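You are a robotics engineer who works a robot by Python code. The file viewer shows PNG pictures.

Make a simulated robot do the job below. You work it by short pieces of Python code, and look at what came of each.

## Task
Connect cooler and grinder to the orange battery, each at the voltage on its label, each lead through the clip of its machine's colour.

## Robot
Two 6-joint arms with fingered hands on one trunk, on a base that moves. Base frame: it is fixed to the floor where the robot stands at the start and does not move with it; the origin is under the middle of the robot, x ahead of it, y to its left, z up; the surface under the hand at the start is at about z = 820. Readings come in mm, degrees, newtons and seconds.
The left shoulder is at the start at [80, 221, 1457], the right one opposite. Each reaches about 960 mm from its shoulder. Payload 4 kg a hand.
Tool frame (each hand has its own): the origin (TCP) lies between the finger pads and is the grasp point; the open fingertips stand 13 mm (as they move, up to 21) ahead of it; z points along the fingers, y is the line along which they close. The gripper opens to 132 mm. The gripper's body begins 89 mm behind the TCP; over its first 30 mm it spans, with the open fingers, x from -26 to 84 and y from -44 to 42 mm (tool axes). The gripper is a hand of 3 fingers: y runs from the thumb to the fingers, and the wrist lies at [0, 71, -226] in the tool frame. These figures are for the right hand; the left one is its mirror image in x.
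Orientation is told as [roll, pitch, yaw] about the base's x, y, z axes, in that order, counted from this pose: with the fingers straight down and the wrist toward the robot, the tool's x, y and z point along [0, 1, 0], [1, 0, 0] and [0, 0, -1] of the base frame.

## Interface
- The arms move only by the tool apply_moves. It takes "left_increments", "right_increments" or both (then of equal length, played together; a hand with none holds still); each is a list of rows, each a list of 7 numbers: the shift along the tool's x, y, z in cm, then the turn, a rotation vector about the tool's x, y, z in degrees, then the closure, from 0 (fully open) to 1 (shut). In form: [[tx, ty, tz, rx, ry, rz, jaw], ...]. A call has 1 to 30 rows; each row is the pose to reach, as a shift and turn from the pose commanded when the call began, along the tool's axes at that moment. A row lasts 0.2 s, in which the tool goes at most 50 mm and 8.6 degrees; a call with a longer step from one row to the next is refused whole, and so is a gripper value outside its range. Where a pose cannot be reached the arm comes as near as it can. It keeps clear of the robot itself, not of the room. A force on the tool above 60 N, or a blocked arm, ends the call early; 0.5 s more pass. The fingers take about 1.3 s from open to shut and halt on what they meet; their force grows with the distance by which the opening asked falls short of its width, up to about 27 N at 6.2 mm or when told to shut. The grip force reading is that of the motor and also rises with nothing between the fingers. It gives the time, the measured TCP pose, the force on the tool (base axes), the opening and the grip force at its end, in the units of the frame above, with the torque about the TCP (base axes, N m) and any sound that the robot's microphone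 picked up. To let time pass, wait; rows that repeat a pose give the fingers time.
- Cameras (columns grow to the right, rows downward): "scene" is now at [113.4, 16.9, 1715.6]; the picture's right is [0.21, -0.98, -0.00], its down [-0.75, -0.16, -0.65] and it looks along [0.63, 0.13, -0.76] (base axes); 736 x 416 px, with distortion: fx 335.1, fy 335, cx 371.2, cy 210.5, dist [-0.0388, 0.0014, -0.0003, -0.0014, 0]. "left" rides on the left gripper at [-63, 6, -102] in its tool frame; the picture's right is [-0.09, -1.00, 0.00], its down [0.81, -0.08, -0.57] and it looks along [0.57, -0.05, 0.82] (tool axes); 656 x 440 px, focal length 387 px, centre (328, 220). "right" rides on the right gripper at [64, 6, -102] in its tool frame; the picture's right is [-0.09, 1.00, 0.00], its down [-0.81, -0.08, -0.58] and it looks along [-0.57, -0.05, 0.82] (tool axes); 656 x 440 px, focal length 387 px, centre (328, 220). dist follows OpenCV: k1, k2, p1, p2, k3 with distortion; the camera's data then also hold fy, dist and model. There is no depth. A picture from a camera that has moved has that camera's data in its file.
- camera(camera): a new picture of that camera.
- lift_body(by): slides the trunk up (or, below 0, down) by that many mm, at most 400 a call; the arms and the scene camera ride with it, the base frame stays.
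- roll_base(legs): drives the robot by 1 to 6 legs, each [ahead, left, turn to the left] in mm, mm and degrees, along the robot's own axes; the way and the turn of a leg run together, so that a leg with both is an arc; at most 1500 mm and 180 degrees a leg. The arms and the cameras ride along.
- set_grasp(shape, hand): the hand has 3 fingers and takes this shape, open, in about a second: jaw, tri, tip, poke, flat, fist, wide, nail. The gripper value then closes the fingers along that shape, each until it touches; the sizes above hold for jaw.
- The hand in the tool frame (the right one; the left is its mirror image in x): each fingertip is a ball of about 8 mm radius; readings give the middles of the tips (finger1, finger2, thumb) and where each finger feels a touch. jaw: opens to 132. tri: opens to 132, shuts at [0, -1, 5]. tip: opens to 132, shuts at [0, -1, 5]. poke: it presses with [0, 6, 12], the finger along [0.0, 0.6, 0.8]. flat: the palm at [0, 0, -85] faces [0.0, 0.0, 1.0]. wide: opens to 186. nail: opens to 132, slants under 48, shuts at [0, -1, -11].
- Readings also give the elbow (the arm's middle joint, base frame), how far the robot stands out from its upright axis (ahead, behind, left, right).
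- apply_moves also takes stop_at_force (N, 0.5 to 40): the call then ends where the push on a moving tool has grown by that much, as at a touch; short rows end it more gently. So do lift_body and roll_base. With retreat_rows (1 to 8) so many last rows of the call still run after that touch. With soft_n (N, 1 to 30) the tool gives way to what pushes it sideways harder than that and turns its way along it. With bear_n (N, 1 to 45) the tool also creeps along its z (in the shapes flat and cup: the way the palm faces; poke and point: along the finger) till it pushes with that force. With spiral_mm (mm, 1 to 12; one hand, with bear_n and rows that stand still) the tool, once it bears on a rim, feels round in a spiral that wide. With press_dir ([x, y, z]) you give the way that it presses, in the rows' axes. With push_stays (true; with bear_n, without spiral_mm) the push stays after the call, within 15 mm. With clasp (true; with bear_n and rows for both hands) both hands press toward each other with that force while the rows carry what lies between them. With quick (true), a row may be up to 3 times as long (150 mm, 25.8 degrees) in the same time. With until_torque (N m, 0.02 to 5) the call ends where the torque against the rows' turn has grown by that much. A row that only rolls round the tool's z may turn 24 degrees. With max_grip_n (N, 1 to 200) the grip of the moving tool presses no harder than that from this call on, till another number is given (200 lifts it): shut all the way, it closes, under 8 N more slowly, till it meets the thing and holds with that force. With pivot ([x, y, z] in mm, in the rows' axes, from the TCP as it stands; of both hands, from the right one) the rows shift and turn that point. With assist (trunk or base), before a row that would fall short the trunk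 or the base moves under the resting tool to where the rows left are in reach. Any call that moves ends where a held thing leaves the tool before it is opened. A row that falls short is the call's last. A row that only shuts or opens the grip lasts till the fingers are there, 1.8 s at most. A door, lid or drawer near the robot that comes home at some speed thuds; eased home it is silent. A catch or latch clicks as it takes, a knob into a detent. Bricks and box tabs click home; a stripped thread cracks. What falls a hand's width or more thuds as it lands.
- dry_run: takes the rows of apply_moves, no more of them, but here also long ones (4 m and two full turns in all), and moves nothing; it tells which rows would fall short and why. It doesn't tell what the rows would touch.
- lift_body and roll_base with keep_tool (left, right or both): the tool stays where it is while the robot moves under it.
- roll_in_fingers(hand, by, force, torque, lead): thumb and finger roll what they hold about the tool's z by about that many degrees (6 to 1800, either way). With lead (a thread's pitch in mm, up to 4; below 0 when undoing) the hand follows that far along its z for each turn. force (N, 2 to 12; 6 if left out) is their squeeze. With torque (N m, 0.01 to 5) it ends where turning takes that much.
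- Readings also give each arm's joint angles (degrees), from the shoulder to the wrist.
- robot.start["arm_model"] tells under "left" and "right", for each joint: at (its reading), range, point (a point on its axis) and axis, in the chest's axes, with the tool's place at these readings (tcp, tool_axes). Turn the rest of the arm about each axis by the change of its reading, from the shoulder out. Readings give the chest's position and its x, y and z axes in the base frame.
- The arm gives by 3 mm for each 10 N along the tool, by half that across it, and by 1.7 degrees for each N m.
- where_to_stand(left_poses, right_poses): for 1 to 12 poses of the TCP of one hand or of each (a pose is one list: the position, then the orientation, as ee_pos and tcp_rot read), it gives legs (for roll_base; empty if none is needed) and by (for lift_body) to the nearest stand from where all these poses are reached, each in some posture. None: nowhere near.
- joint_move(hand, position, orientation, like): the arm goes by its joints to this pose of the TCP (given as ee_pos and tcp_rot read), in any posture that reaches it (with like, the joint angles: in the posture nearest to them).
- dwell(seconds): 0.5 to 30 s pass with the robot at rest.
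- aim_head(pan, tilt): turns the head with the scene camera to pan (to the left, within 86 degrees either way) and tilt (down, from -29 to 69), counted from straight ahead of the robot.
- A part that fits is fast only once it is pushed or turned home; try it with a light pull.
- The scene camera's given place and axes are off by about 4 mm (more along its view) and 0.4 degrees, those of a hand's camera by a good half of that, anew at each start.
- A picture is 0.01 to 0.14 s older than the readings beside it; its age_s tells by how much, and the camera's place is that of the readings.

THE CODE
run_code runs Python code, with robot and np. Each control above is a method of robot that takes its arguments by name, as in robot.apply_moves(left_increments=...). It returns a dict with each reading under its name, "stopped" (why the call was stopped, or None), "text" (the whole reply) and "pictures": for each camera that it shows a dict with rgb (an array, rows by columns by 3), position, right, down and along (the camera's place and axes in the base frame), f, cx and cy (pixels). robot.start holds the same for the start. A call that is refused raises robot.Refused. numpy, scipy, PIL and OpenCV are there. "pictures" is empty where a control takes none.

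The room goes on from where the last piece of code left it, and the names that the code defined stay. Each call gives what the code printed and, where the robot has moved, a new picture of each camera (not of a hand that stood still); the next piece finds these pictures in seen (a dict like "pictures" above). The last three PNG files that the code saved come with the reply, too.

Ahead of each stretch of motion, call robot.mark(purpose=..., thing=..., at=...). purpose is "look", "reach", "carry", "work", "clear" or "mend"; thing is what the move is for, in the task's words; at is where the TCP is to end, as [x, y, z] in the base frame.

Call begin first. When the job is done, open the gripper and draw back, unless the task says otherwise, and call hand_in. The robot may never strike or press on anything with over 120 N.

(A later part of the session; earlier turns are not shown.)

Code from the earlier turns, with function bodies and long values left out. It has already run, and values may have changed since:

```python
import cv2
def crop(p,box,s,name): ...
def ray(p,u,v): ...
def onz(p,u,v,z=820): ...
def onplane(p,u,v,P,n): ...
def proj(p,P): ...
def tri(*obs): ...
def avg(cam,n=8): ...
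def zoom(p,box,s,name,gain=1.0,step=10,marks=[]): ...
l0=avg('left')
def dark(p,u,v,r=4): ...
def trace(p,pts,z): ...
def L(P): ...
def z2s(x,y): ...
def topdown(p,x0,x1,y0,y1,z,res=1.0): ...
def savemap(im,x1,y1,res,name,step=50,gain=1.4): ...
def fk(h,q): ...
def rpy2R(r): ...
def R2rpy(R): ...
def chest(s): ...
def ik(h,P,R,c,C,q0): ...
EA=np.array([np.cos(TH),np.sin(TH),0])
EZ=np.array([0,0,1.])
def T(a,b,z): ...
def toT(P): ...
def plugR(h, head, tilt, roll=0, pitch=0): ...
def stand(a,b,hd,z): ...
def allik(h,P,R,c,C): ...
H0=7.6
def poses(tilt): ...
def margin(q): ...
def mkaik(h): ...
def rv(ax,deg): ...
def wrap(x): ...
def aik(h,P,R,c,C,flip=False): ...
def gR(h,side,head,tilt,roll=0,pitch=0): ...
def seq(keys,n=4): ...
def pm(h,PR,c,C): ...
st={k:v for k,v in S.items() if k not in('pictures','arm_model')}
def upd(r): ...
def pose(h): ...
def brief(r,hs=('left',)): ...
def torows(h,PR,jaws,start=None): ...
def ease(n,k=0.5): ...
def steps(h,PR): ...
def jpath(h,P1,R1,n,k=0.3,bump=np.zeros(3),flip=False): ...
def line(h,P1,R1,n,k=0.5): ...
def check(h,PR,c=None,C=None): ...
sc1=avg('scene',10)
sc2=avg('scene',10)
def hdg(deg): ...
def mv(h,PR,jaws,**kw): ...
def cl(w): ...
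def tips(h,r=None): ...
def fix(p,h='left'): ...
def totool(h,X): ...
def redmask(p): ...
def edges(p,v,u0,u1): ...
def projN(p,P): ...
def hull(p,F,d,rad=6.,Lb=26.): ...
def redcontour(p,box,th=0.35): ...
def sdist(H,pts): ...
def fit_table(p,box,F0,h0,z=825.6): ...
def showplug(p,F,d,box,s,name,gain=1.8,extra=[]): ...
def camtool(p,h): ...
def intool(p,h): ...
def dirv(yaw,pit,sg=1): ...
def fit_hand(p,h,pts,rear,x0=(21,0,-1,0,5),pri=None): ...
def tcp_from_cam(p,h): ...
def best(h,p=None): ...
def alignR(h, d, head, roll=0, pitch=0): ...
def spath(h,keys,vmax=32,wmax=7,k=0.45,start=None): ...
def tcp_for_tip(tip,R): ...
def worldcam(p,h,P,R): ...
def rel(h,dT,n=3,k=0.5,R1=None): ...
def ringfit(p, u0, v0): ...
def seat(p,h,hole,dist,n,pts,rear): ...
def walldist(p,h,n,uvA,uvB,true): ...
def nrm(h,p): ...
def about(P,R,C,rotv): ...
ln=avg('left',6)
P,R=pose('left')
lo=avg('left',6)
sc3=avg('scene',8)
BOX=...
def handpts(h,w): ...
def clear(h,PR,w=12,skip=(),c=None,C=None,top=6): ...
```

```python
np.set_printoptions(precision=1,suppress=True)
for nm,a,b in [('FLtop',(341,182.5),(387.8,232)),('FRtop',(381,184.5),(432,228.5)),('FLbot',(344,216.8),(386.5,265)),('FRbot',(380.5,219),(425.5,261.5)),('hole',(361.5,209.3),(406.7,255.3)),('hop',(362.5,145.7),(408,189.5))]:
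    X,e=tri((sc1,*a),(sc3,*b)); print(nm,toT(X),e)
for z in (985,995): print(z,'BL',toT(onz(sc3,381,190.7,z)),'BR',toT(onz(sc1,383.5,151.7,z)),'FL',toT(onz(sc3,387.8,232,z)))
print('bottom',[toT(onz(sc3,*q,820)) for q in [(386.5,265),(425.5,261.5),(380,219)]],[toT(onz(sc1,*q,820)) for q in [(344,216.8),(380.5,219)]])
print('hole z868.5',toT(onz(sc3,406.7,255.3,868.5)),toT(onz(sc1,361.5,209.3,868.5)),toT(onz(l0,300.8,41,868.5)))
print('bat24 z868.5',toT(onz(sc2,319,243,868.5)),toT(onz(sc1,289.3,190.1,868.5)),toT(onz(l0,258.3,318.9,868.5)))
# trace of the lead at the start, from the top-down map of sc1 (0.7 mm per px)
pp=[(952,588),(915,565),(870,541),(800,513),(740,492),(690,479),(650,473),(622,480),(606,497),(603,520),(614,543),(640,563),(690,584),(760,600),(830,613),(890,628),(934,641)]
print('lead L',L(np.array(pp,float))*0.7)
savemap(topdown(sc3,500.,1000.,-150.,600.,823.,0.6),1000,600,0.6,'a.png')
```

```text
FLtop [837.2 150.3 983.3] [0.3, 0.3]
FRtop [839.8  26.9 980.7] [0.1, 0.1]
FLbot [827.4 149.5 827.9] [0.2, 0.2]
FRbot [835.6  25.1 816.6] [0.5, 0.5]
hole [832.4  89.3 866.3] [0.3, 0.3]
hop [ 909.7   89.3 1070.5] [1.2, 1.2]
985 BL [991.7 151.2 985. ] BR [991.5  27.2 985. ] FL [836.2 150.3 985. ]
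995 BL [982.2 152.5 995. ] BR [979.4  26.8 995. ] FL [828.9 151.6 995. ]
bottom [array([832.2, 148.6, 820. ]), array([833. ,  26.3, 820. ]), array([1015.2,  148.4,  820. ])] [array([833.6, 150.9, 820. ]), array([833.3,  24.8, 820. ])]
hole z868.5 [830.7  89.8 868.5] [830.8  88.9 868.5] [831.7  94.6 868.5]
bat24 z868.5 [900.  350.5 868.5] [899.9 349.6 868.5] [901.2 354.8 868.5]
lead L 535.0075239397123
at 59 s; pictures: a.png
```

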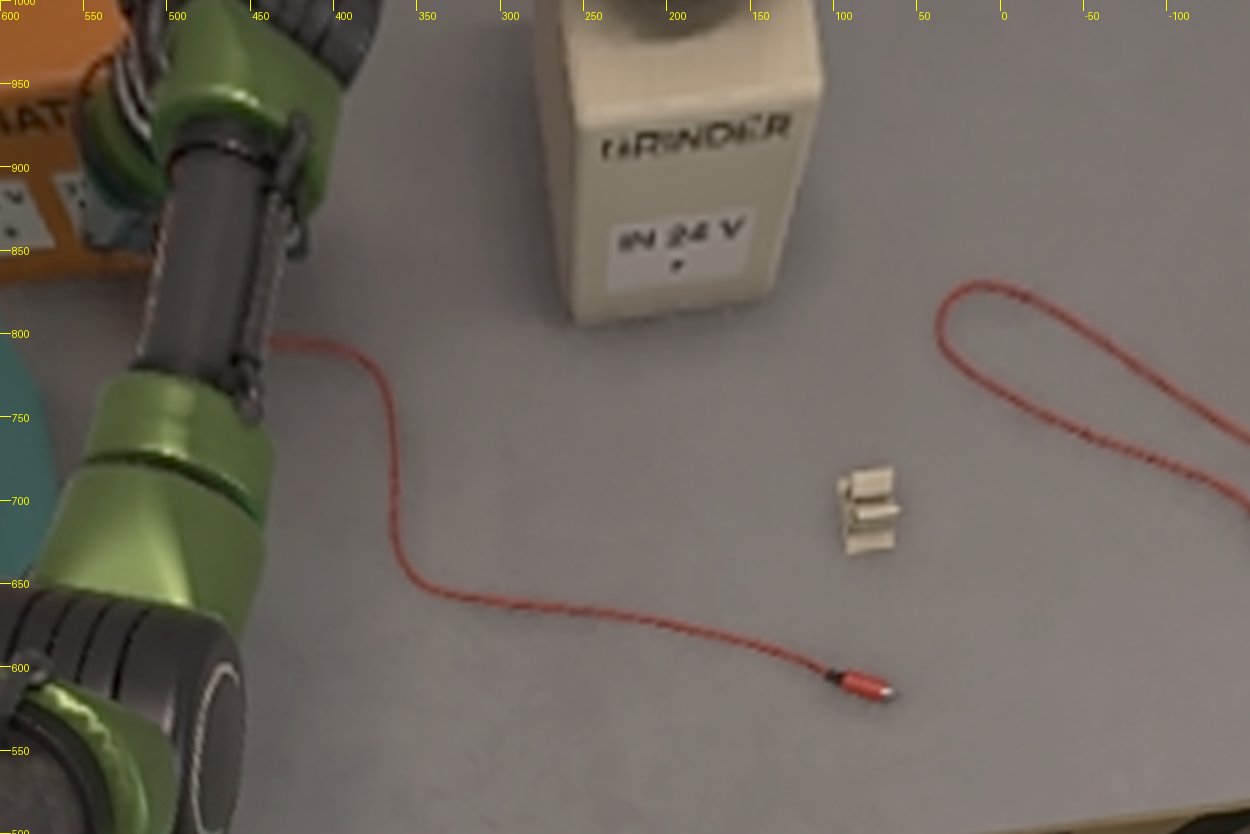

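```python
BOX['gr']=[(833,993),(30,153),(820,986)]; BOX['hop']=[(855,965),(37,147),(986,1072)]
P,R=pose('left')
Rp=gR('left','rear',H0-90,13)
keys=[(P+T(-4,0,22),R),(T(850,322,898),gR('left','rear',H0-14,11)),(T(832,245,892),gR('left','rear',H0-52,12)),(T(862,198,868),gR('left','rear',H0-84,13)),(T(908,184,846),Rp)]
PR=[(P,R)]*2+spath('left',keys,vmax=26,wmax=6.5); print(len(PR)); check('left',PR); clear('left',PR[3:],20)
jaws=[cl(26)]*8+list(np.linspace(cl(26),cl(3),len(PR)-8))
d=robot.dry_run(left_increments=torows('left',PR,jaws))['text']; print(d)
```

```text
21
steps [22.1  7.2] margins [25, 25, 23, 21, 21, 22, 26, 29, 32, 35, 38, 42, 46, 50, 46, 40, 35, 31, 28, 26, 24] qend [  -5.6   29.5    0.    52.6   -8.   -41.  -148.2]
clearance [((9.8, 'fd', 0), 'bat'), ((13.8, 'fd', 17), 'gr'), ((26.0, 'fd', 17), 'table'), ((35.7, 'flange', 17), 'hop'), ((47.6, 'tm', 0), 'cool'), ((81.6, 'flange', 0), 'handle')]
every row is in reach
left fingertips at the last pose, as now bent (base frame): [[864.0, 317.0, 853.0], [865.0, 294.0, 858.0], [884.0, 309.0, 859.0]]
at 59 s; pictures: scene
```

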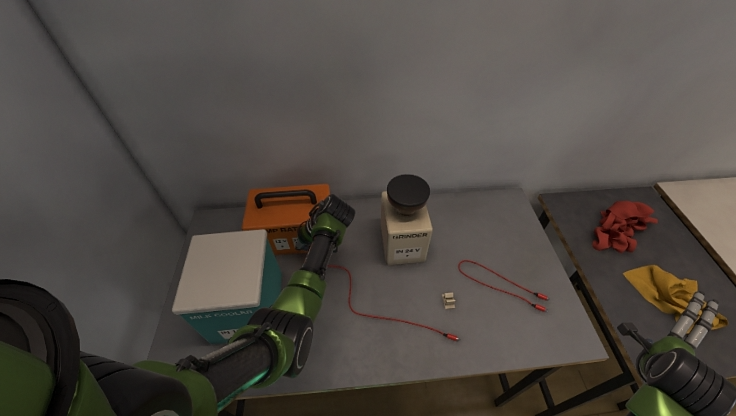

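```python
robot.mark(purpose='clear',thing='plug in the 24 V socket',at=list(P+T(-4,0,22)))
r=mv('left',[(P,R)]*2,cl(26),max_grip_n=200)
robot.mark(purpose='reach',thing='grinder, to slide it within reach of its lead',at=list(PR[-1][0]))
PR=spath('left',keys,vmax=26,wmax=6.5); jaws=[cl(26)]*6+list(np.linspace(cl(26),cl(4),len(PR)-6))
r=mv('left',PR,jaws)
sc4=avg('scene',8)
```

```text
t 60.0 stopped None
left T [879.5 356.6 855.8] rot [9.4, -0.6, -85.6] F_T [-0.8  0.1  0.3] M [-0.02, -0.03, 0.04] w 27.4 g 0.1 q [-0.1, 24.7, 0.0, 63.2, -40.2, -90.4, -71.6] tips [[-11.8, 21.5, -10.9], [12.3, 22.4, -11.9], [0.1, -22.6, -11.8]]
   left_mean force [0.93, 0.05, -0.3]
   right_mean force [0.05, -0.18, -0.33]
   left joints allow a turn about the tool's z of [90.0, -250.0]
t 64.3 stopped None
left T [910.  184.5 847. ] rot [13.1, 0.0, -172.3] F_T [ 0.1 -0.2  0.7] M [0.01, -0.01, 0.0] w 4.2 g 0.0 q [-5.6, 28.7, 0.0, 54.5, -8.0, -41.9, -148.2] tips [[-11.4, 11.2, -9.4], [11.8, 11.1, -9.7], [0.8, -10.9, -11.4]]
   left joints allow a turn about the tool's z of [10.0, -60.0]
at 64 s; pictures: scene, left
```

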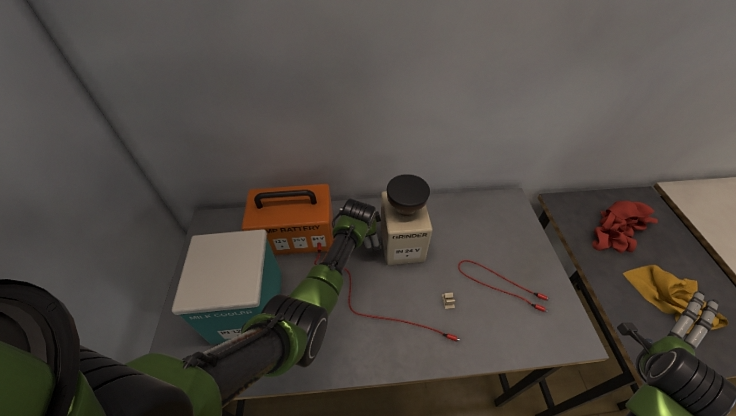

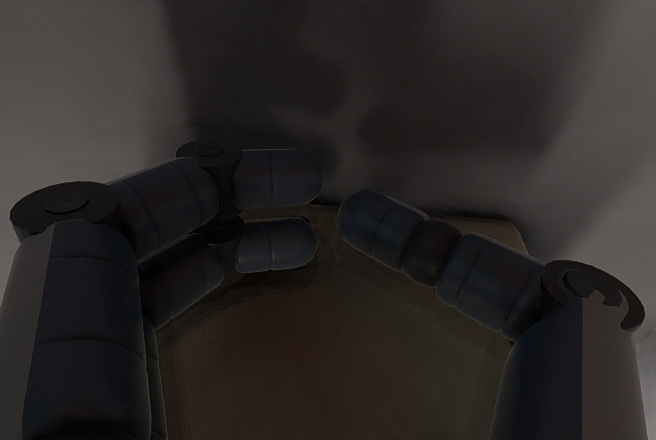

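```python
P,R=pose('left'); Pp0=P.copy()
robot.mark(purpose='work',thing='grinder, slid toward its clip so the lead reaches',at=list(P+T(0,-42,0)))
r=mv('left',[(P+T(0,-b,0),R) for b in np.linspace(3.5,42,12)],cl(4),stop_at_force=24)
sc5=avg('scene',8); zoom(sc5,(365,165,470,275),9,'a.png',1.4,step=5)
```

```text
t 67.3 stopped None
left T [909.4 151.1 844.1] rot [13.0, -0.1, -172.5] F_T [-2.3 19.6  1.8] M [-0.2, -0.05, -0.15] w 4.2 g 0.1 q [-8.8, 32.5, 0.0, 47.8, -11.7, -39.7, -142.9] tips [[-11.4, 11.2, -9.4], [11.7, 11.4, -10.4], [0.8, -10.9, -11.4]]
   left_touch [None, [16.7, 5.9, -5.8], None]
   left joints allow a turn about the tool's z of [10.0, -50.0]
at 67 s; pictures: scene, left, a.png
```

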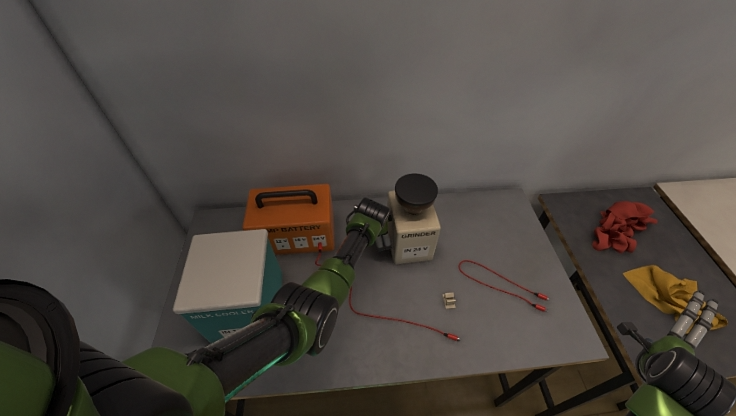

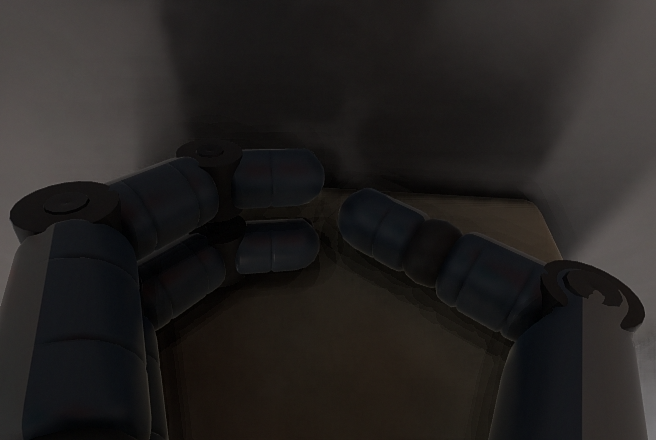

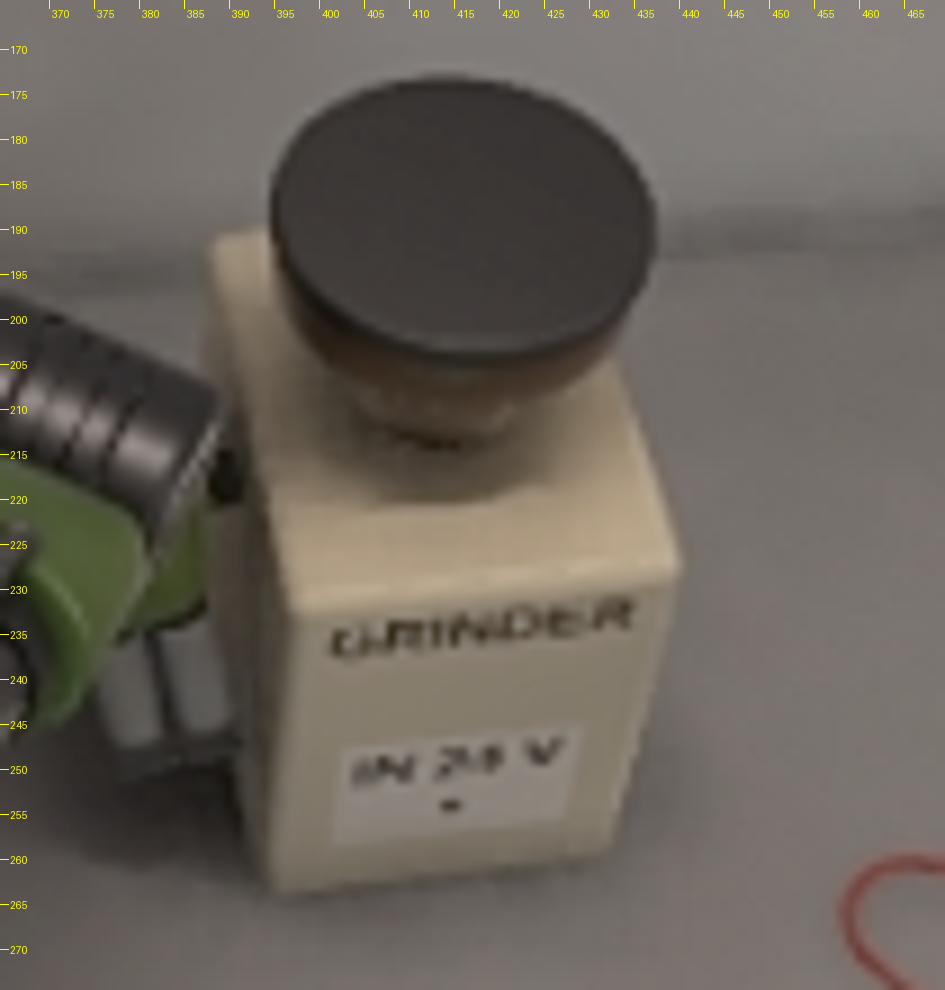

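```python
def hopper(p):
    g=p['rgb'].astype(float); sub=g[168:212,380:460]; m=(sub.mean(2)<45)&(np.abs(sub[...,0]-sub[...,2])<9)
    n_,lab,stt,cen=cv2.connectedComponentsWithStats(m.astype(np.uint8)); k=1+np.argmax(stt[1:,4]); return cen[k]+[380,168],stt[k,4]
def grstate(p,holepx):
    hp,ar=hopper(p); A=toT(onz(p,*hp,1070)); B=toT(onz(p,*dark(p,*holepx,2),868.5)); return A,B,ar
A0,B0,_=grstate(sc4,(406.7,255.3)); print(A0,B0,_)
A1,B1,_=grstate(sc5,(414.5,254)); print('centre moved',A1-A0,'hole moved',B1-B0,_,'turn',np.degrees(np.arctan2(*(A1-B1)[1::-1])-np.arctan2(*(A0-B0)[1::-1])))
print(sc4['position'],sc5['position'])
```

```text
[ 906.3   90.3 1070. ] [830.8  89.6 868.5] 1079
centre moved [  1.7 -19.9   0. ] hole moved [  2.2 -22.4   0. ] 1075 turn 1.9161686733174426
[ 264.8  282.4 1714.8] [ 262.7  286.4 1715. ]
at 67 s; pictures: none, as the robot has not moved
```

```python
def samepose(p,ref): q=dict(ref); q['rgb']=p['rgb']; return q
SCP=dict(sc4); SCP['position']=np.mean([p['position'] for p in (sc2,sc3,sc4,sc5)],0)
for k in('right','down','along'): SCP[k]=np.mean([p[k] for p in (sc2,sc3,sc4,sc5)],0)
A0,B0,_=grstate(samepose(sc4,SCP),(406.7,255.3)); A1,B1,_=grstate(samepose(sc5,SCP),(414.5,254)); print(A1-A0,B1-B0)
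more=42-np.linalg.norm(A1-A0); print(more)
P,R=pose('left')
robot.mark(purpose='work',thing='grinder, slid toward its clip so the lead reaches',at=list(P+T(0,-more,0)))
r=mv('left',[(P+T(0,-b,0),R) for b in np.linspace(more/5,more,5)],cl(4),stop_at_force=12)
sc6=avg('scene',8); zoom(sc6,(365,165,470,275),9,'a.png',1.4,step=5)
A2,B2,_=grstate(samepose(sc6,SCP),(420.7,253)); print('centre',A2-A0,'hole',B2-B0,B2,'turn',np.degrees(np.arctan2(*(A2-B2)[1::-1])-np.arctan2(*(A0-B0)[1::-1])))
```

```text
[  1.4 -22.1   0. ] [  2.2 -24.2   0. ]
19.85404436628823
t 68.9 stopped None
left T [910.4 131.8 843.9] rot [12.7, -0.1, -172.4] F_T [-1.8 18.4  1.9] M [-0.15, -0.03, -0.13] w 3.9 g 0.1 q [-10.7, 35.0, 0.0, 43.6, -14.3, -38.5, -139.3] tips [[-11.4, 11.2, -9.4], [11.7, 11.4, -10.4], [0.8, -10.9, -11.4]]
   left_touch [None, [16.1, 6.0, -4.3], None]
   left joints allow a turn about the tool's z of [20.0, -40.0]
centre [  3.  -41.9   0. ] hole [  3.5 -48.1   0. ] [834.2  42.1 868.5] turn 4.700539697815127
at 69 s; pictures: scene, left, a.png
```

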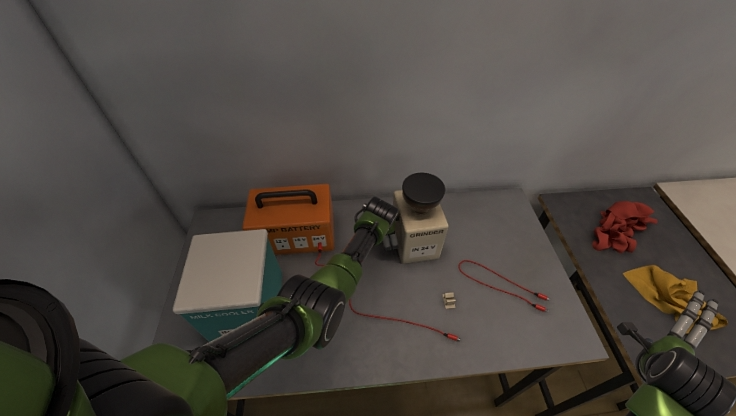

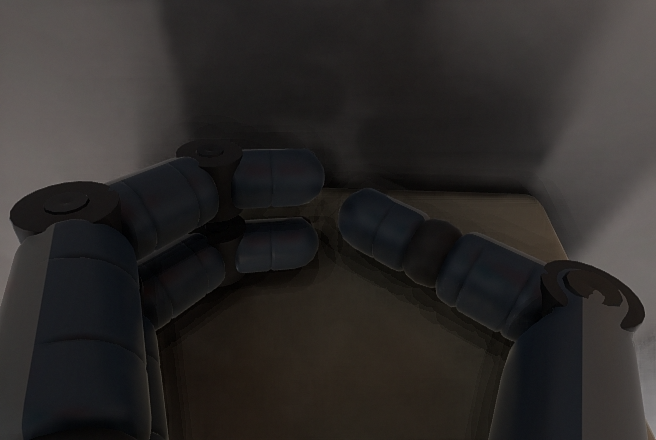

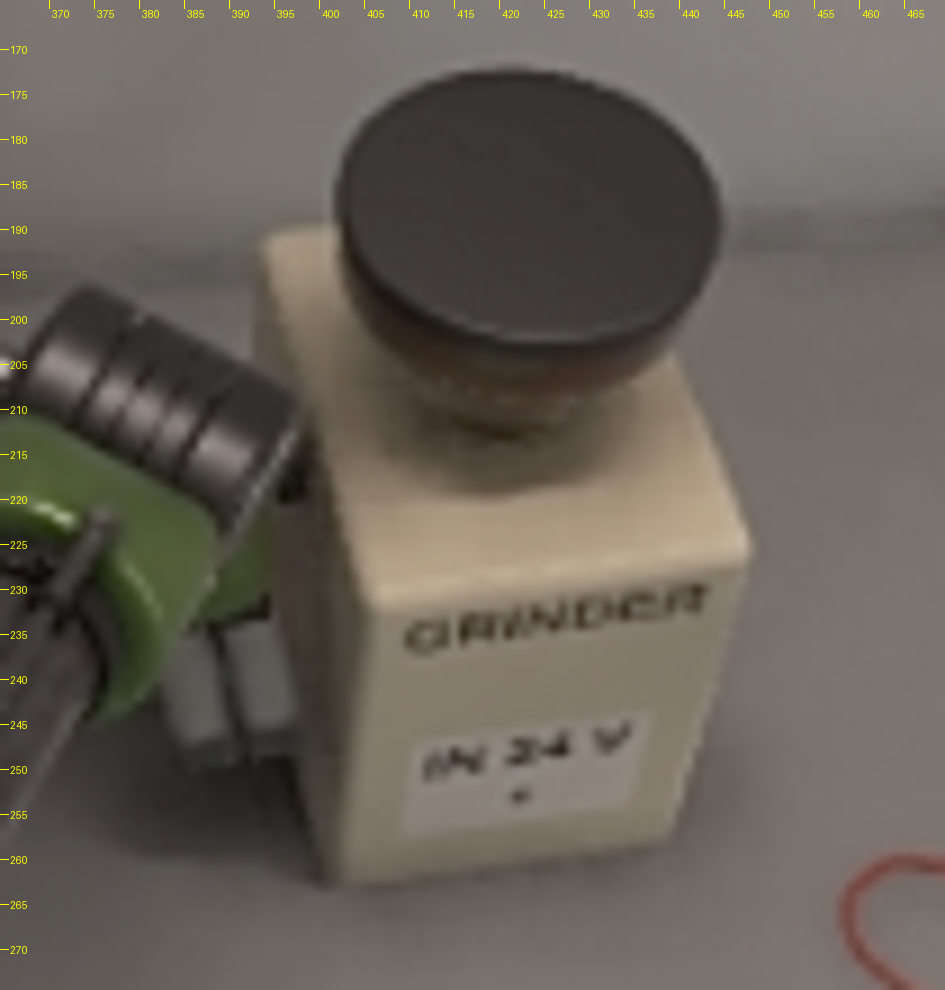

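```python
BOX['gr']=[(831,1001),(-19,117),(820,986)]; BOX['hop']=[(858,968),(-5,105),(986,1072)]
P,R=pose('left')
Rh_=gR('left','rear',H0-88,3)
keys=[(P+T(0,22,14),R),(T(925,205,960),gR('left','rear',H0-89,10)),(T(955,320,1055),gR('left','rear',H0-88,6)),(T(980,439,1052),Rh_)]
PR=spath('left',keys,vmax=36); print(len(PR)); check('left',PR); clear('left',PR,30)
c,C=chest(st); print(aik('left',T(980,439,983),Rh_,c,C),aik('left',T(962,400,995),Rh_,c,C))
jaws=np.linspace(cl(4),cl(36),len(PR))
d=robot.dry_run(left_increments=torows('left',PR,jaws))['text']; print(d)
```

```text
15
steps [37.7  1.1] margins [22, 26, 24, 22, 21, 19, 16, 13, 10, 7, 5, 2, -1, -3, -5] qend [  17.    35.9    0.    77.6    0.7  -73.5 -176.5]
clearance [((13.4, 'fd', 0), 'gr'), ((31.1, 'fd', 14), 'handle'), ((33.0, 'fd', 0), 'table'), ((36.5, 'cam', 2), 'bat'), ((39.9, 'flange', 0), 'hop'), ((74.6, 'forearm', 13), 'cool')]
(array([  17. ,   33.3,    0. ,   70.2,    0.8,  -63.6, -176.7]), np.float64(-4.682899426202539)) (array([  13. ,   30.9,    0. ,   76.4,   -2. ,  -67.3, -172.5]), np.float64(-0.509160519296529))
left hand would fall short: row 14, 15 (row 14: joint 6 at its end (1 is at the shoulder); short by 10.0 mm and 1.0 degrees; no clear posture reaches the last pose from here; it does with the base 71.0 mm ahead and 71.0 to the left; it does with the tool turned by [-15.0, -3.0, 0.0] degrees about the base axes; with assist the robot looks for a place from which the rows are in reach)
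left fingertips at the last pose, as now bent (base frame): [[899.0, 567.0, 1062.0], [904.0, 543.0, 1064.0], [923.0, 559.0, 1065.0]]
at 69 s; pictures: scene
```

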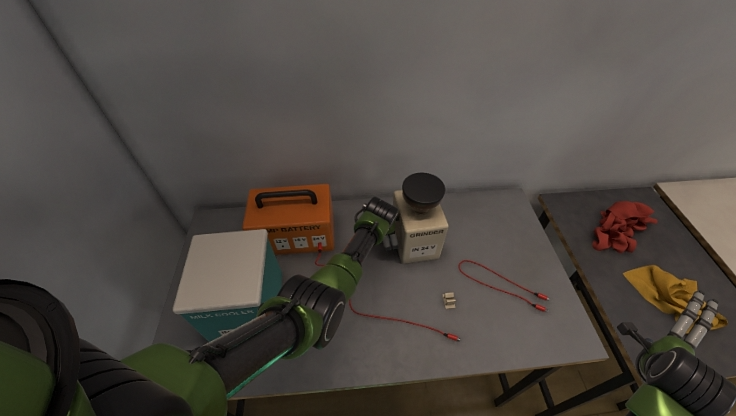

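```python
Rh_=gR('left','rear',H0-80,3)
keys=[(P+T(0,22,14),R),(T(925,205,960),gR('left','rear',H0-87,10)),(T(955,320,1052),gR('left','rear',H0-83,6)),(T(980,439,1045),Rh_)]
PR=spath('left',keys,vmax=36); print(len(PR)); check('left',PR); clear('left',PR,30)
jaws=np.linspace(cl(4),cl(36),len(PR))
d=robot.dry_run(left_increments=torows('left',PR,jaws))['text']; print(d)
if 'short' not in d:
    robot.mark(purpose='reach',thing='handle of the orange battery',at=list(T(980,439,983)))
    r=mv('left',PR,jaws); lp=avg('left',6); sc7=avg('scene',6); zoom(lp,(0,0,656,440),2,'a.png',1.6,step=20)
```

```text
15
steps [37.4  1.5] margins [22, 27, 25, 24, 23, 21, 19, 17, 15, 12, 11, 9, 7, 5, 4] qend [  16.    35.5    0.    77.1   -5.3  -72.9 -167.9]
clearance [((13.3, 'fd', 0), 'gr'), ((24.8, 'fd', 14), 'handle'), ((32.9, 'fd', 0), 'table'), ((36.6, 'cam', 2), 'bat'), ((39.8, 'flange', 0), 'hop'), ((74.3, 'forearm', 14), 'cool')]
every row is in reach
left fingertips at the last pose, as now bent (base frame): [[898.0, 565.0, 1055.0], [906.0, 542.0, 1057.0], [922.0, 560.0, 1058.0]]
t 73.1 stopped None
left T [ 977.9  428.4 1046.2] rot [3.2, 0.2, -162.3] F_T [-0.9 -0.1 -0.7] M [-0.01, -0.01, -0.04] w 36.0 g 0.1 q [15.4, 34.5, 0.0, 79.4, -5.5, -73.9, -167.1] tips [[-12.1, 26.2, -10.7], [11.2, 26.1, -10.4], [-0.1, -27.8, -11.6]]
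   left joints allow a turn about the tool's z of [0.0, -130.0]
at 73 s; pictures: scene, left, a.png
```

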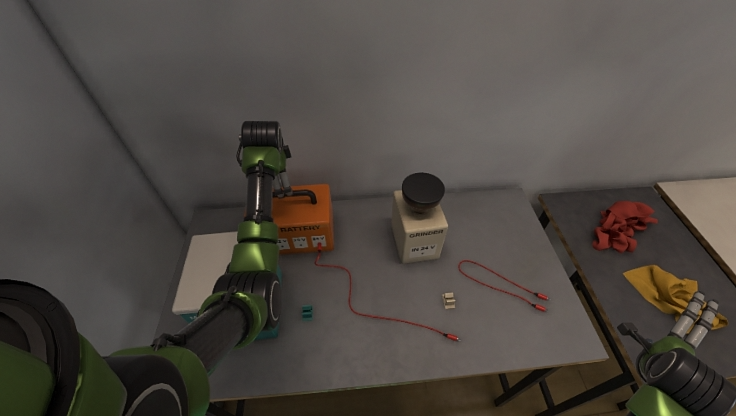

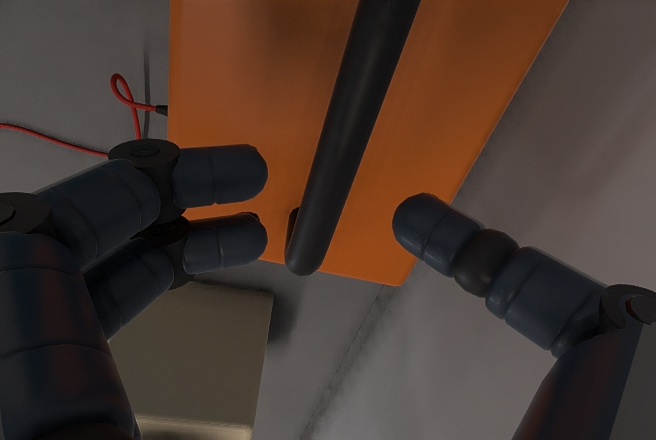

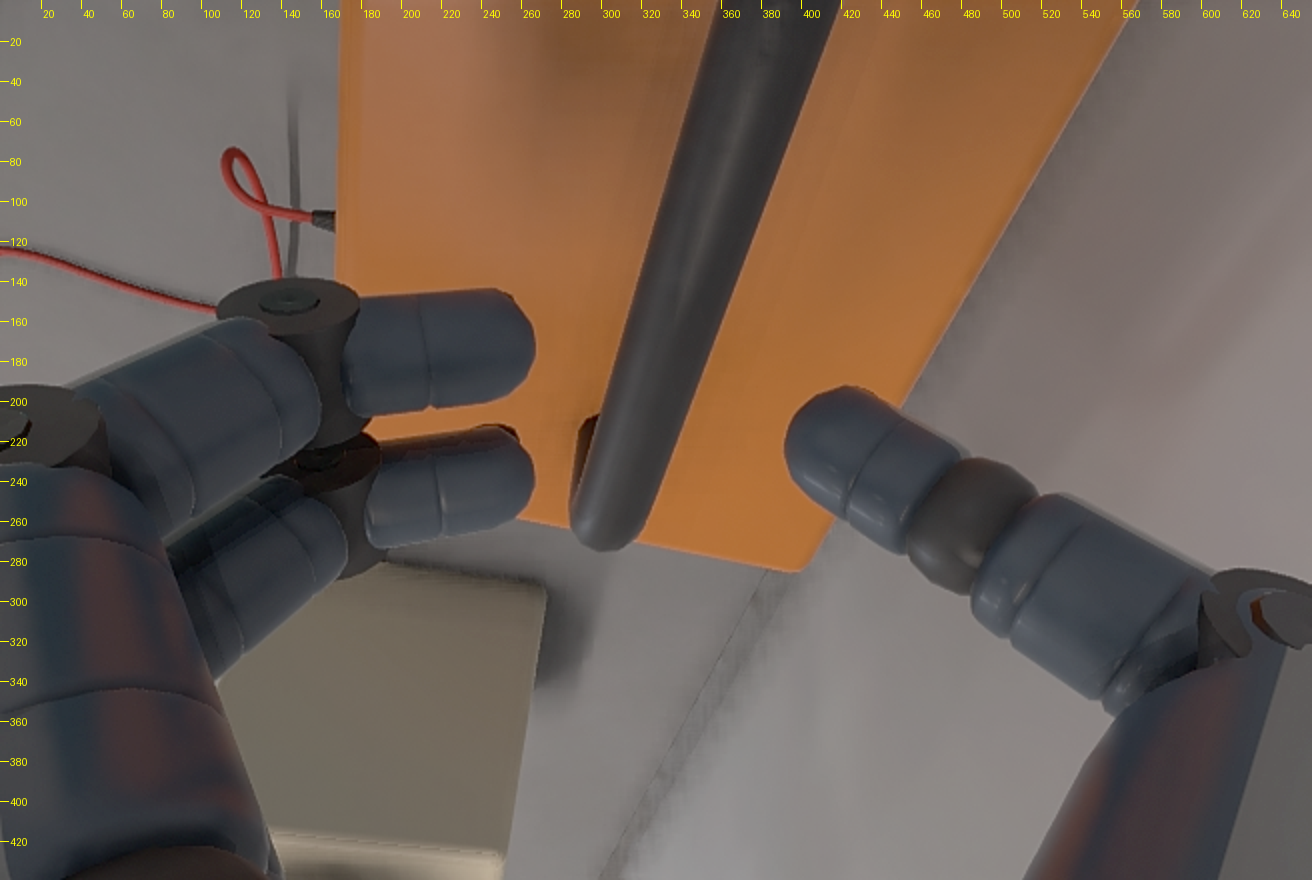

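```python
Pb,Rb=best('left',lp); W=worldcam(lp,'left',Pb,Rb); print(toT(Pb))
for z in (968,972): print(z,[toT(onz(W,*q,z)) for q in [(169.5,0),(167,130),(568,0),(401,285),(259,258),(295,212)]])
for z in (1005,1010,1015):
    X=toT(np.array([onz(W,*q,z) for q in [(357,0),(419.5,0),(311,170),(353.5,170)]])); print(z,(X[0]+X[1])/2,np.linalg.norm(X[0]-X[1]),(X[2]+X[3])/2,np.linalg.norm(X[2]-X[3]))
S2=samepose(sc6,SCP)
print([toT(onplane(S2,*q,EA*978,EA)) for q in [(283.5,193.8),(283.5,191.5),(283.5,196.3),(259.5,206),(313.5,202)]])
zoom(sc6,(235,175,345,275),10,'a.png',1.4,step=5)
```

```text
[ 977.3  429.1 1046.5]
968 [array([904.4, 452.8, 968. ]), array([904.3, 394.4, 968. ]), array([1058.7,  495.3,  968. ]), array([1057.9,  320.4,  968. ]), array([961.9, 319.8, 968. ]), array([976. , 361.6, 968. ])]
972 [array([905.6, 453.8, 972. ]), array([905.6, 396.7, 972. ]), array([1056.5,  495.4,  972. ]), array([1055.6,  324.4,  972. ]), array([961.8, 323.8, 972. ]), array([975.6, 364.7, 972. ])]
1005 [ 982.8  480.3 1005. ] 19.844886940520823 [ 982.7  415.5 1005. ] 17.765696543414936
1010 [ 982.   480.9 1010. ] 19.13432936986051 [ 981.8  418.3 1010. ] 17.129585578670568
1015 [ 981.1  481.4 1015. ] 18.42377179919992 [ 981.   421.2 1015. ] 16.493474613925976
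[array([ 978. ,  435.3, 1014.4]), array([ 978. ,  433.5, 1023.7]), array([ 978. ,  437.4, 1004. ]), array([978. , 514.8, 969.6]), array([978. , 355.3, 970.6])]
at 73 s; pictures: a.png
```

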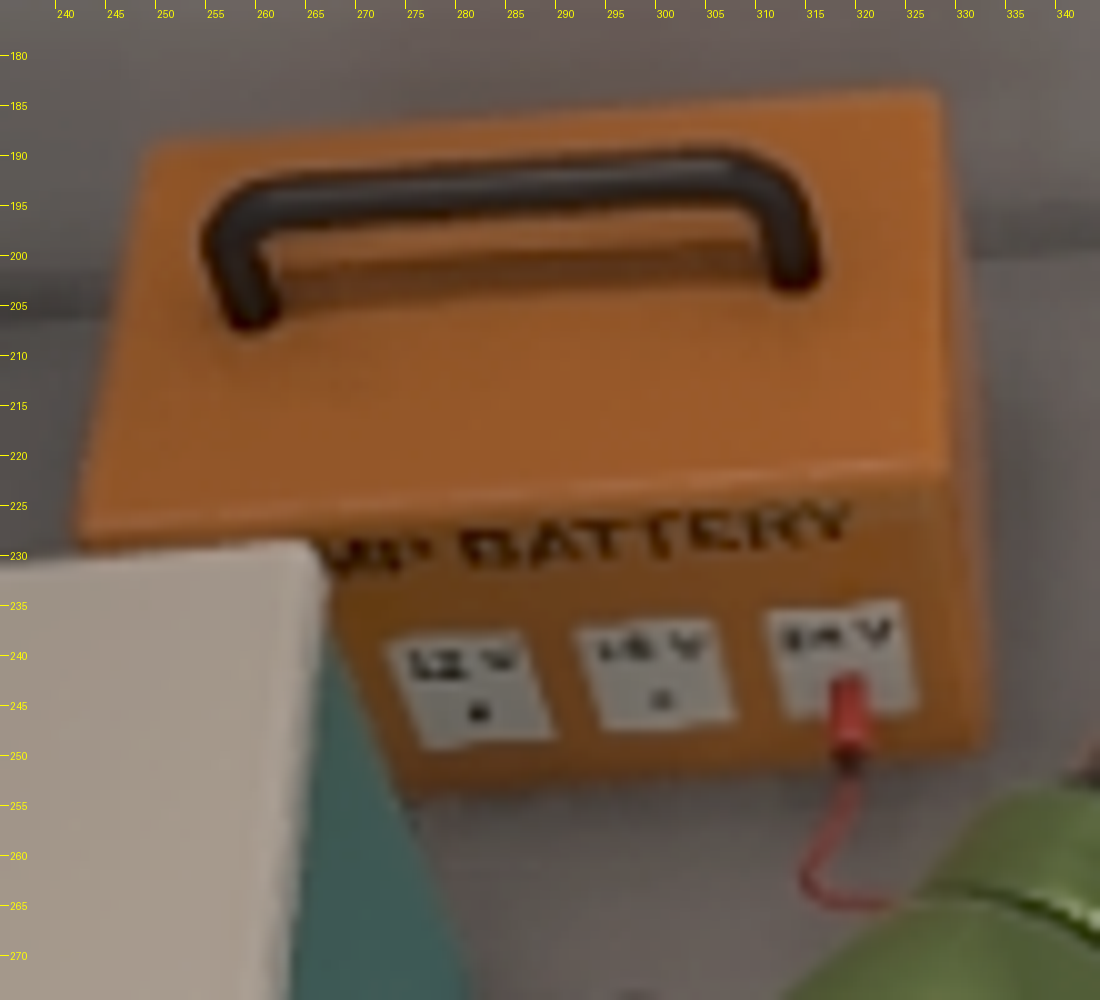

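```python
P,R=pose('left'); off=P-Pb
Pt=T(981.5,439,978)+off
PR=spath('left',[(T(981,438,1020)+off,R),(Pt,R)],vmax=20); clear('left',PR,36,skip=('handle',))
robot.mark(purpose='reach',thing='handle of the orange battery',at=list(Pt))
r=mv('left',PR+[PR[-1]]*2,[cl(36)]*len(PR)+[cl(15),1])
lq=avg('left',3)
P,R=pose('left')
robot.mark(purpose='carry',thing='orange battery, 4 cm nearer so the lead reaches',at=list(P+T(-15,-39,15)))
r=mv('left',[(P+EZ*z,R) for z in np.linspace(2.5,20,8)],1,stop_at_force=32)
```

```text
clearance [((10.0, 'fd', 4), 'bat'), ((65.6, 'forearm', 4), 'cool'), ((160.0, 'fd', 4), 'table'), ((262.4, 'fd', 4), 'clipT'), ((293.6, 'fm', 4), 'gr'), ((298.2, 'fm', 0), 'hop')]
t 76.6 stopped None
left T [980.9 439.9 978.4] rot [3.2, 0.2, -162.3] F_T [ 0.6 -0.6 -0.3] M [-0.01, 0.01, 0.02] w 0.0 g 27.3 q [16.5, 32.5, 0.0, 71.3, -5.1, -63.8, -167.1] tips [[-11.4, 2.9, -12.4], [12.3, 1.8, -13.5], [0.0, -0.9, -16.1]]
   left_mean force [0.16, -0.07, -0.06]
   right_mean force [0.16, -0.13, -0.06]
   left joints allow a turn about the tool's z of [0.0, -100.0]
t 79.4 stopped None
left T [982.6 441.1 986.6] rot [3.2, -0.7, -162.4] F_T [  4.9  -0.3 -12.7] M [-0.08, 0.19, -0.03] w 0.0 g 26.7 q [16.5, 32.9, 0.0, 72.5, -4.9, -66.1, -167.4] tips [[-12.3, -0.1, -11.5], [11.9, 0.6, -12.2], [0.4, -2.1, -12.1]]
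   left_touch [None, None, [-0.3, -3.0, -16.0]]
   left joints allow a turn about the tool's z of [0.0, -100.0]
at 79 s; pictures: scene, left
```

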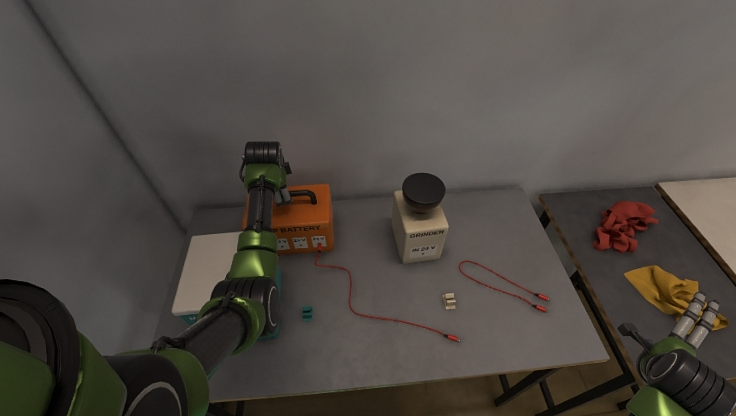

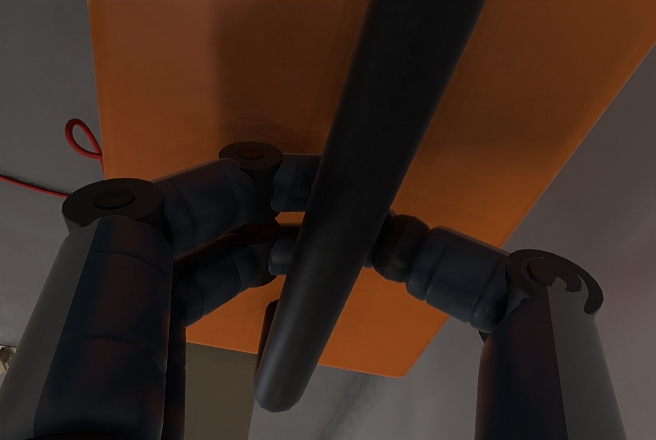

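```python
P,R=pose('left')
r=mv('left',[(P+EZ*z+T(0.1*z,0,0),R) for z in np.linspace(2.5,20,8)],1,stop_at_force=24)
```

```text
t 81.3 stopped stopped in row 7 (left hand): the force on the tool changed by as much as was asked; the commanded pose now lies on the row's line, as far along as the tool got
left T [981.1 441.  985.5] rot [3.1, -1.7, -162.5] F_T [ 11.7  -0.  -11. ] M [-0.07, 0.32, -0.04] w 0.0 g 26.7 q [16.6, 33.4, 0.0, 71.7, -4.6, -66.8, -167.7] tips [[-11.8, -1.3, -11.4], [11.8, -1.7, -11.0], [0.4, -2.1, -12.1]]
   left_touch [None, None, [-0.1, -3.3, -16.2]]
   left joints allow a turn about the tool's z of [0.0, -100.0]
   stopped in row 7 (left hand) the force on the tool changed by as much as was asked; the commanded pose now lies on the row's line, as far along as the tool got
at 81 s; pictures: scene
```

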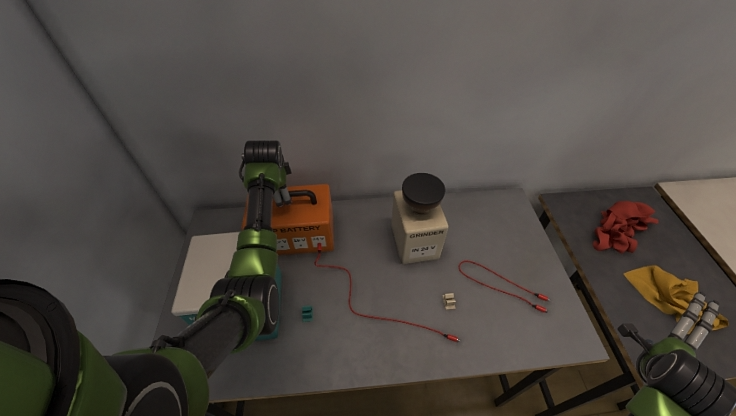

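```python
P,R=pose('left')
robot.mark(purpose='work',thing='orange battery, slid 4 cm nearer so the lead reaches',at=list(P+T(0,-40,0)))
r=mv('left',[(P+T(9*s,0,11*s),R) for s in (.3,.65,1)],1)
P,R=pose('left'); Pb0=P.copy()
r=mv('left',[(P+T(0,-b,0),R) for b in np.linspace(3.5,35,10)],1,stop_at_force=25)
sc8=avg('scene',8); zoom(sc8,(235,175,365,275),9,'a.png',1.4,step=5)
```

```text
t 82.4 stopped None
left T [983.8 440.  988.1] rot [2.9, -2.0, -162.4] F_T [ -2.8  -0.6 -29.5] M [0.05, -0.02, -0.07] w 0.0 g 26.7 q [16.5, 34.2, 0.0, 71.1, -4.7, -67.1, -167.7] tips [[-11.8, -1.3, -11.4], [12.4, 1.3, -10.2], [0.1, -2.0, -10.6]]
   left_touch [None, None, [0.1, -1.7, -15.4]]
   left joints allow a turn about the tool's z of [0.0, -100.0]
t 84.8 stopped None
left T [985.5 413.5 988. ] rot [3.0, -1.6, -162.3] F_T [  0.7  13.6 -25.8] M [-0.11, -0.09, -0.1] w 0.0 g 27.1 q [13.5, 34.3, 0.0, 70.8, -7.0, -66.8, -164.5] tips [[-11.5, -0.8, -8.6], [12.2, 1.4, -9.1], [-0.2, -1.1, -10.4]]
   left_touch [None, [9.1, 5.9, -13.3], [-1.0, -0.6, -13.2]]
   left joints allow a turn about the tool's z of [0.0, -90.0]
at 85 s; pictures: scene, left, a.png
```

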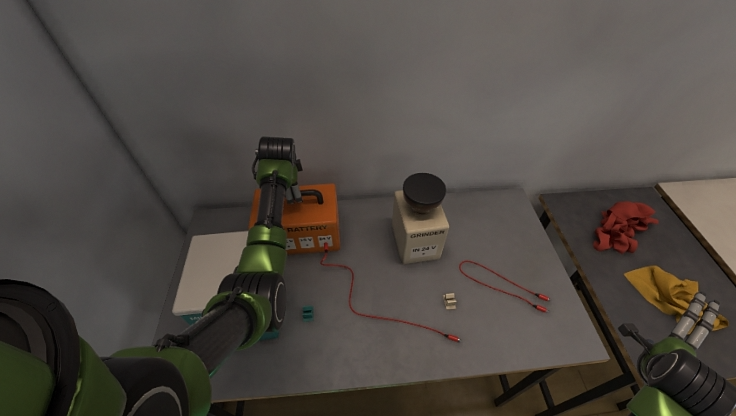

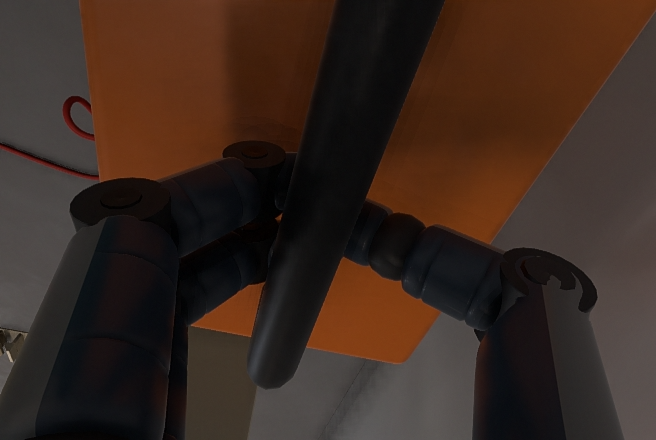

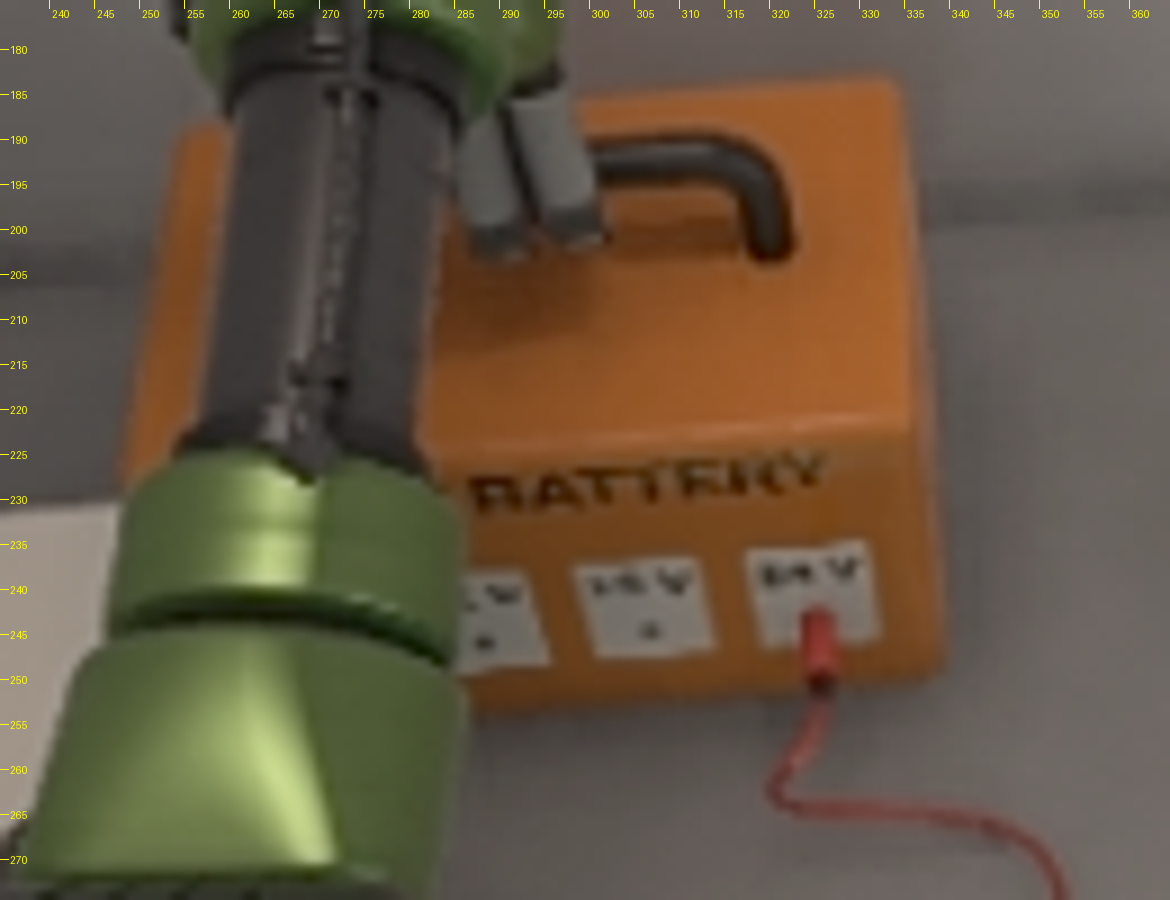

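```python
def batstate(p,h19,h12,foot):
    p=samepose(p,SCP); A=toT(onz(p,*dark(p,*h19,2),868.5)); B=toT(onz(p,*dark(p,*h12,2),868.5)) if h12 else None; F=toT(onz(p,*foot,968)); return A,B,F
b0=batstate(sc6,(300.5,244.5),(282,245.8),(313.5,202)); b1=batstate(sc8,(306.7,244.5),(288.3,245.8),(319.7,202)); print(b0,[y-x for x,y in zip(b0,b1)])
P,R=pose('left')
r=mv('left',[(P+T(-7*s,-20*s,0.5*s),R) for s in np.linspace(1/6,1,6)],1,stop_at_force=14)
sc9=avg('scene',8); zoom(sc9,(235,175,365,275),9,'a.png',1.4,step=5)
```

```text
(array([899.3, 406.4, 868.5]), array([899.9, 461.7, 868.5]), array([980.4, 355.7, 968. ])) [array([ -2.1, -18.5,   0. ]), array([ -2.4, -18.3,   0. ]), array([ -1.7, -18.5,   0. ])]
t 86.6 stopped None
left T [980.4 390.5 988.5] rot [3.0, -1.6, -162.3] F_T [  5.3  10.7 -27.3] M [-0.09, 0.04, -0.07] w 0.0 g 27.1 q [11.3, 33.7, 0.0, 71.9, -8.4, -67.5, -162.3] tips [[-11.5, -0.8, -8.6], [12.2, 1.4, -9.1], [-0.2, -1.1, -10.4]]
   left_touch [None, [9.9, 5.2, -13.5], [-1.4, -0.9, -13.4]]
   left joints allow a turn about the tool's z of [0.0, -100.0]
at 87 s; pictures: scene, left, a.png
```

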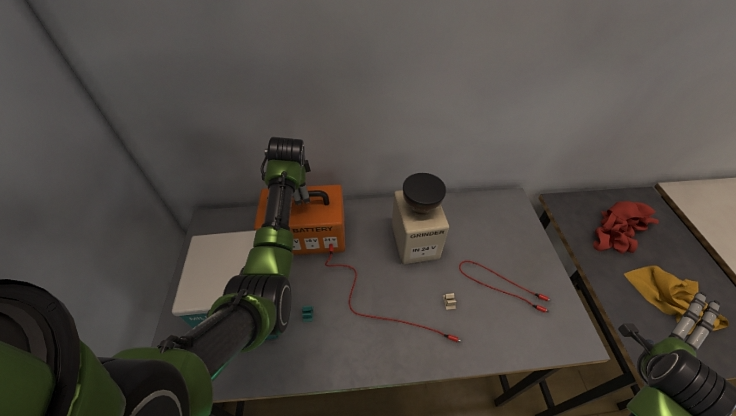

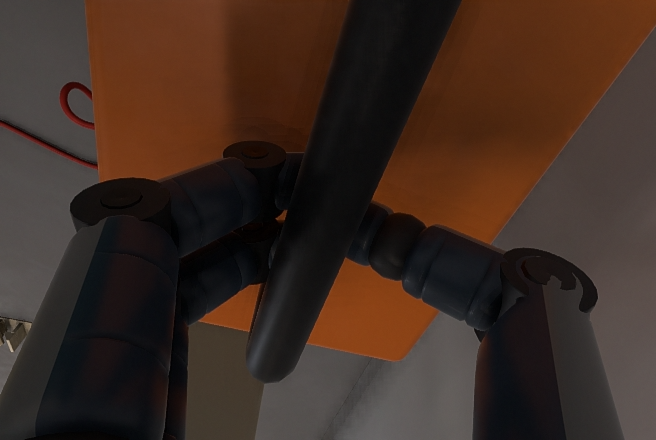

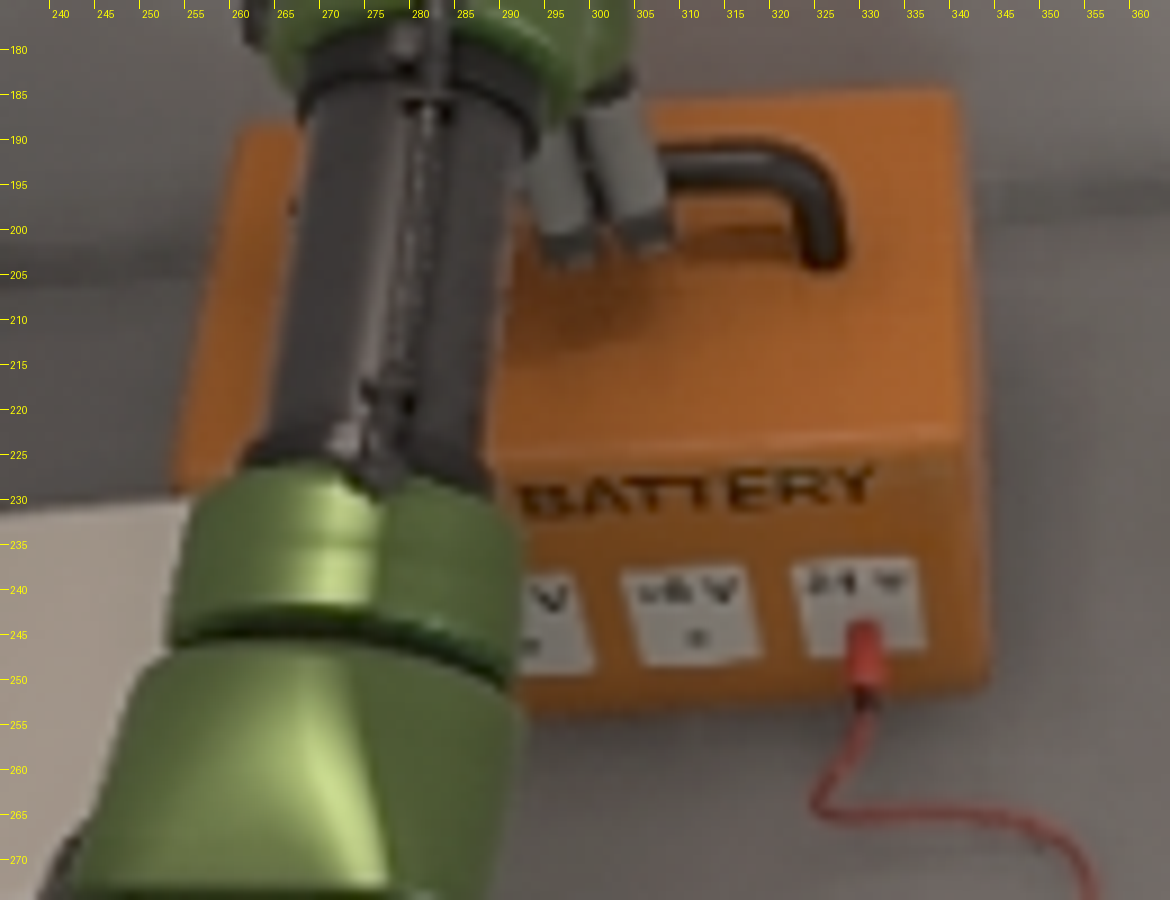

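```python
b2=batstate(sc9,(312,245.3),None,(326,203)); print(b2[0]-b0[0],b2[2]-b0[2])
S9=samepose(sc9,SCP); S6=samepose(sc6,SCP)
for nm,a,b,z in [('BR',(328.3,183.2),(340.7,184.2),968),('BL',(249.5,188.8),(261,188.8),968),('FRb',(333.7,249.3),(344.7,251),820),('FLtop',(242,228),(253.5,228.5),968)]:
    print(nm,toT(onz(S9,*b,z))-toT(onz(S6,*a,z)))
```

```text
[ -6.4 -34.6   0. ] [ -7.5 -37.2   0. ]
BR [ -8.1 -38.7   0. ]
BL [ -3.4 -35.9   0. ]
FRb [ -9.7 -34.7   0. ]
FLtop [ -4.8 -32.7   0. ]
at 87 s; pictures: none, as the robot has not moved
```

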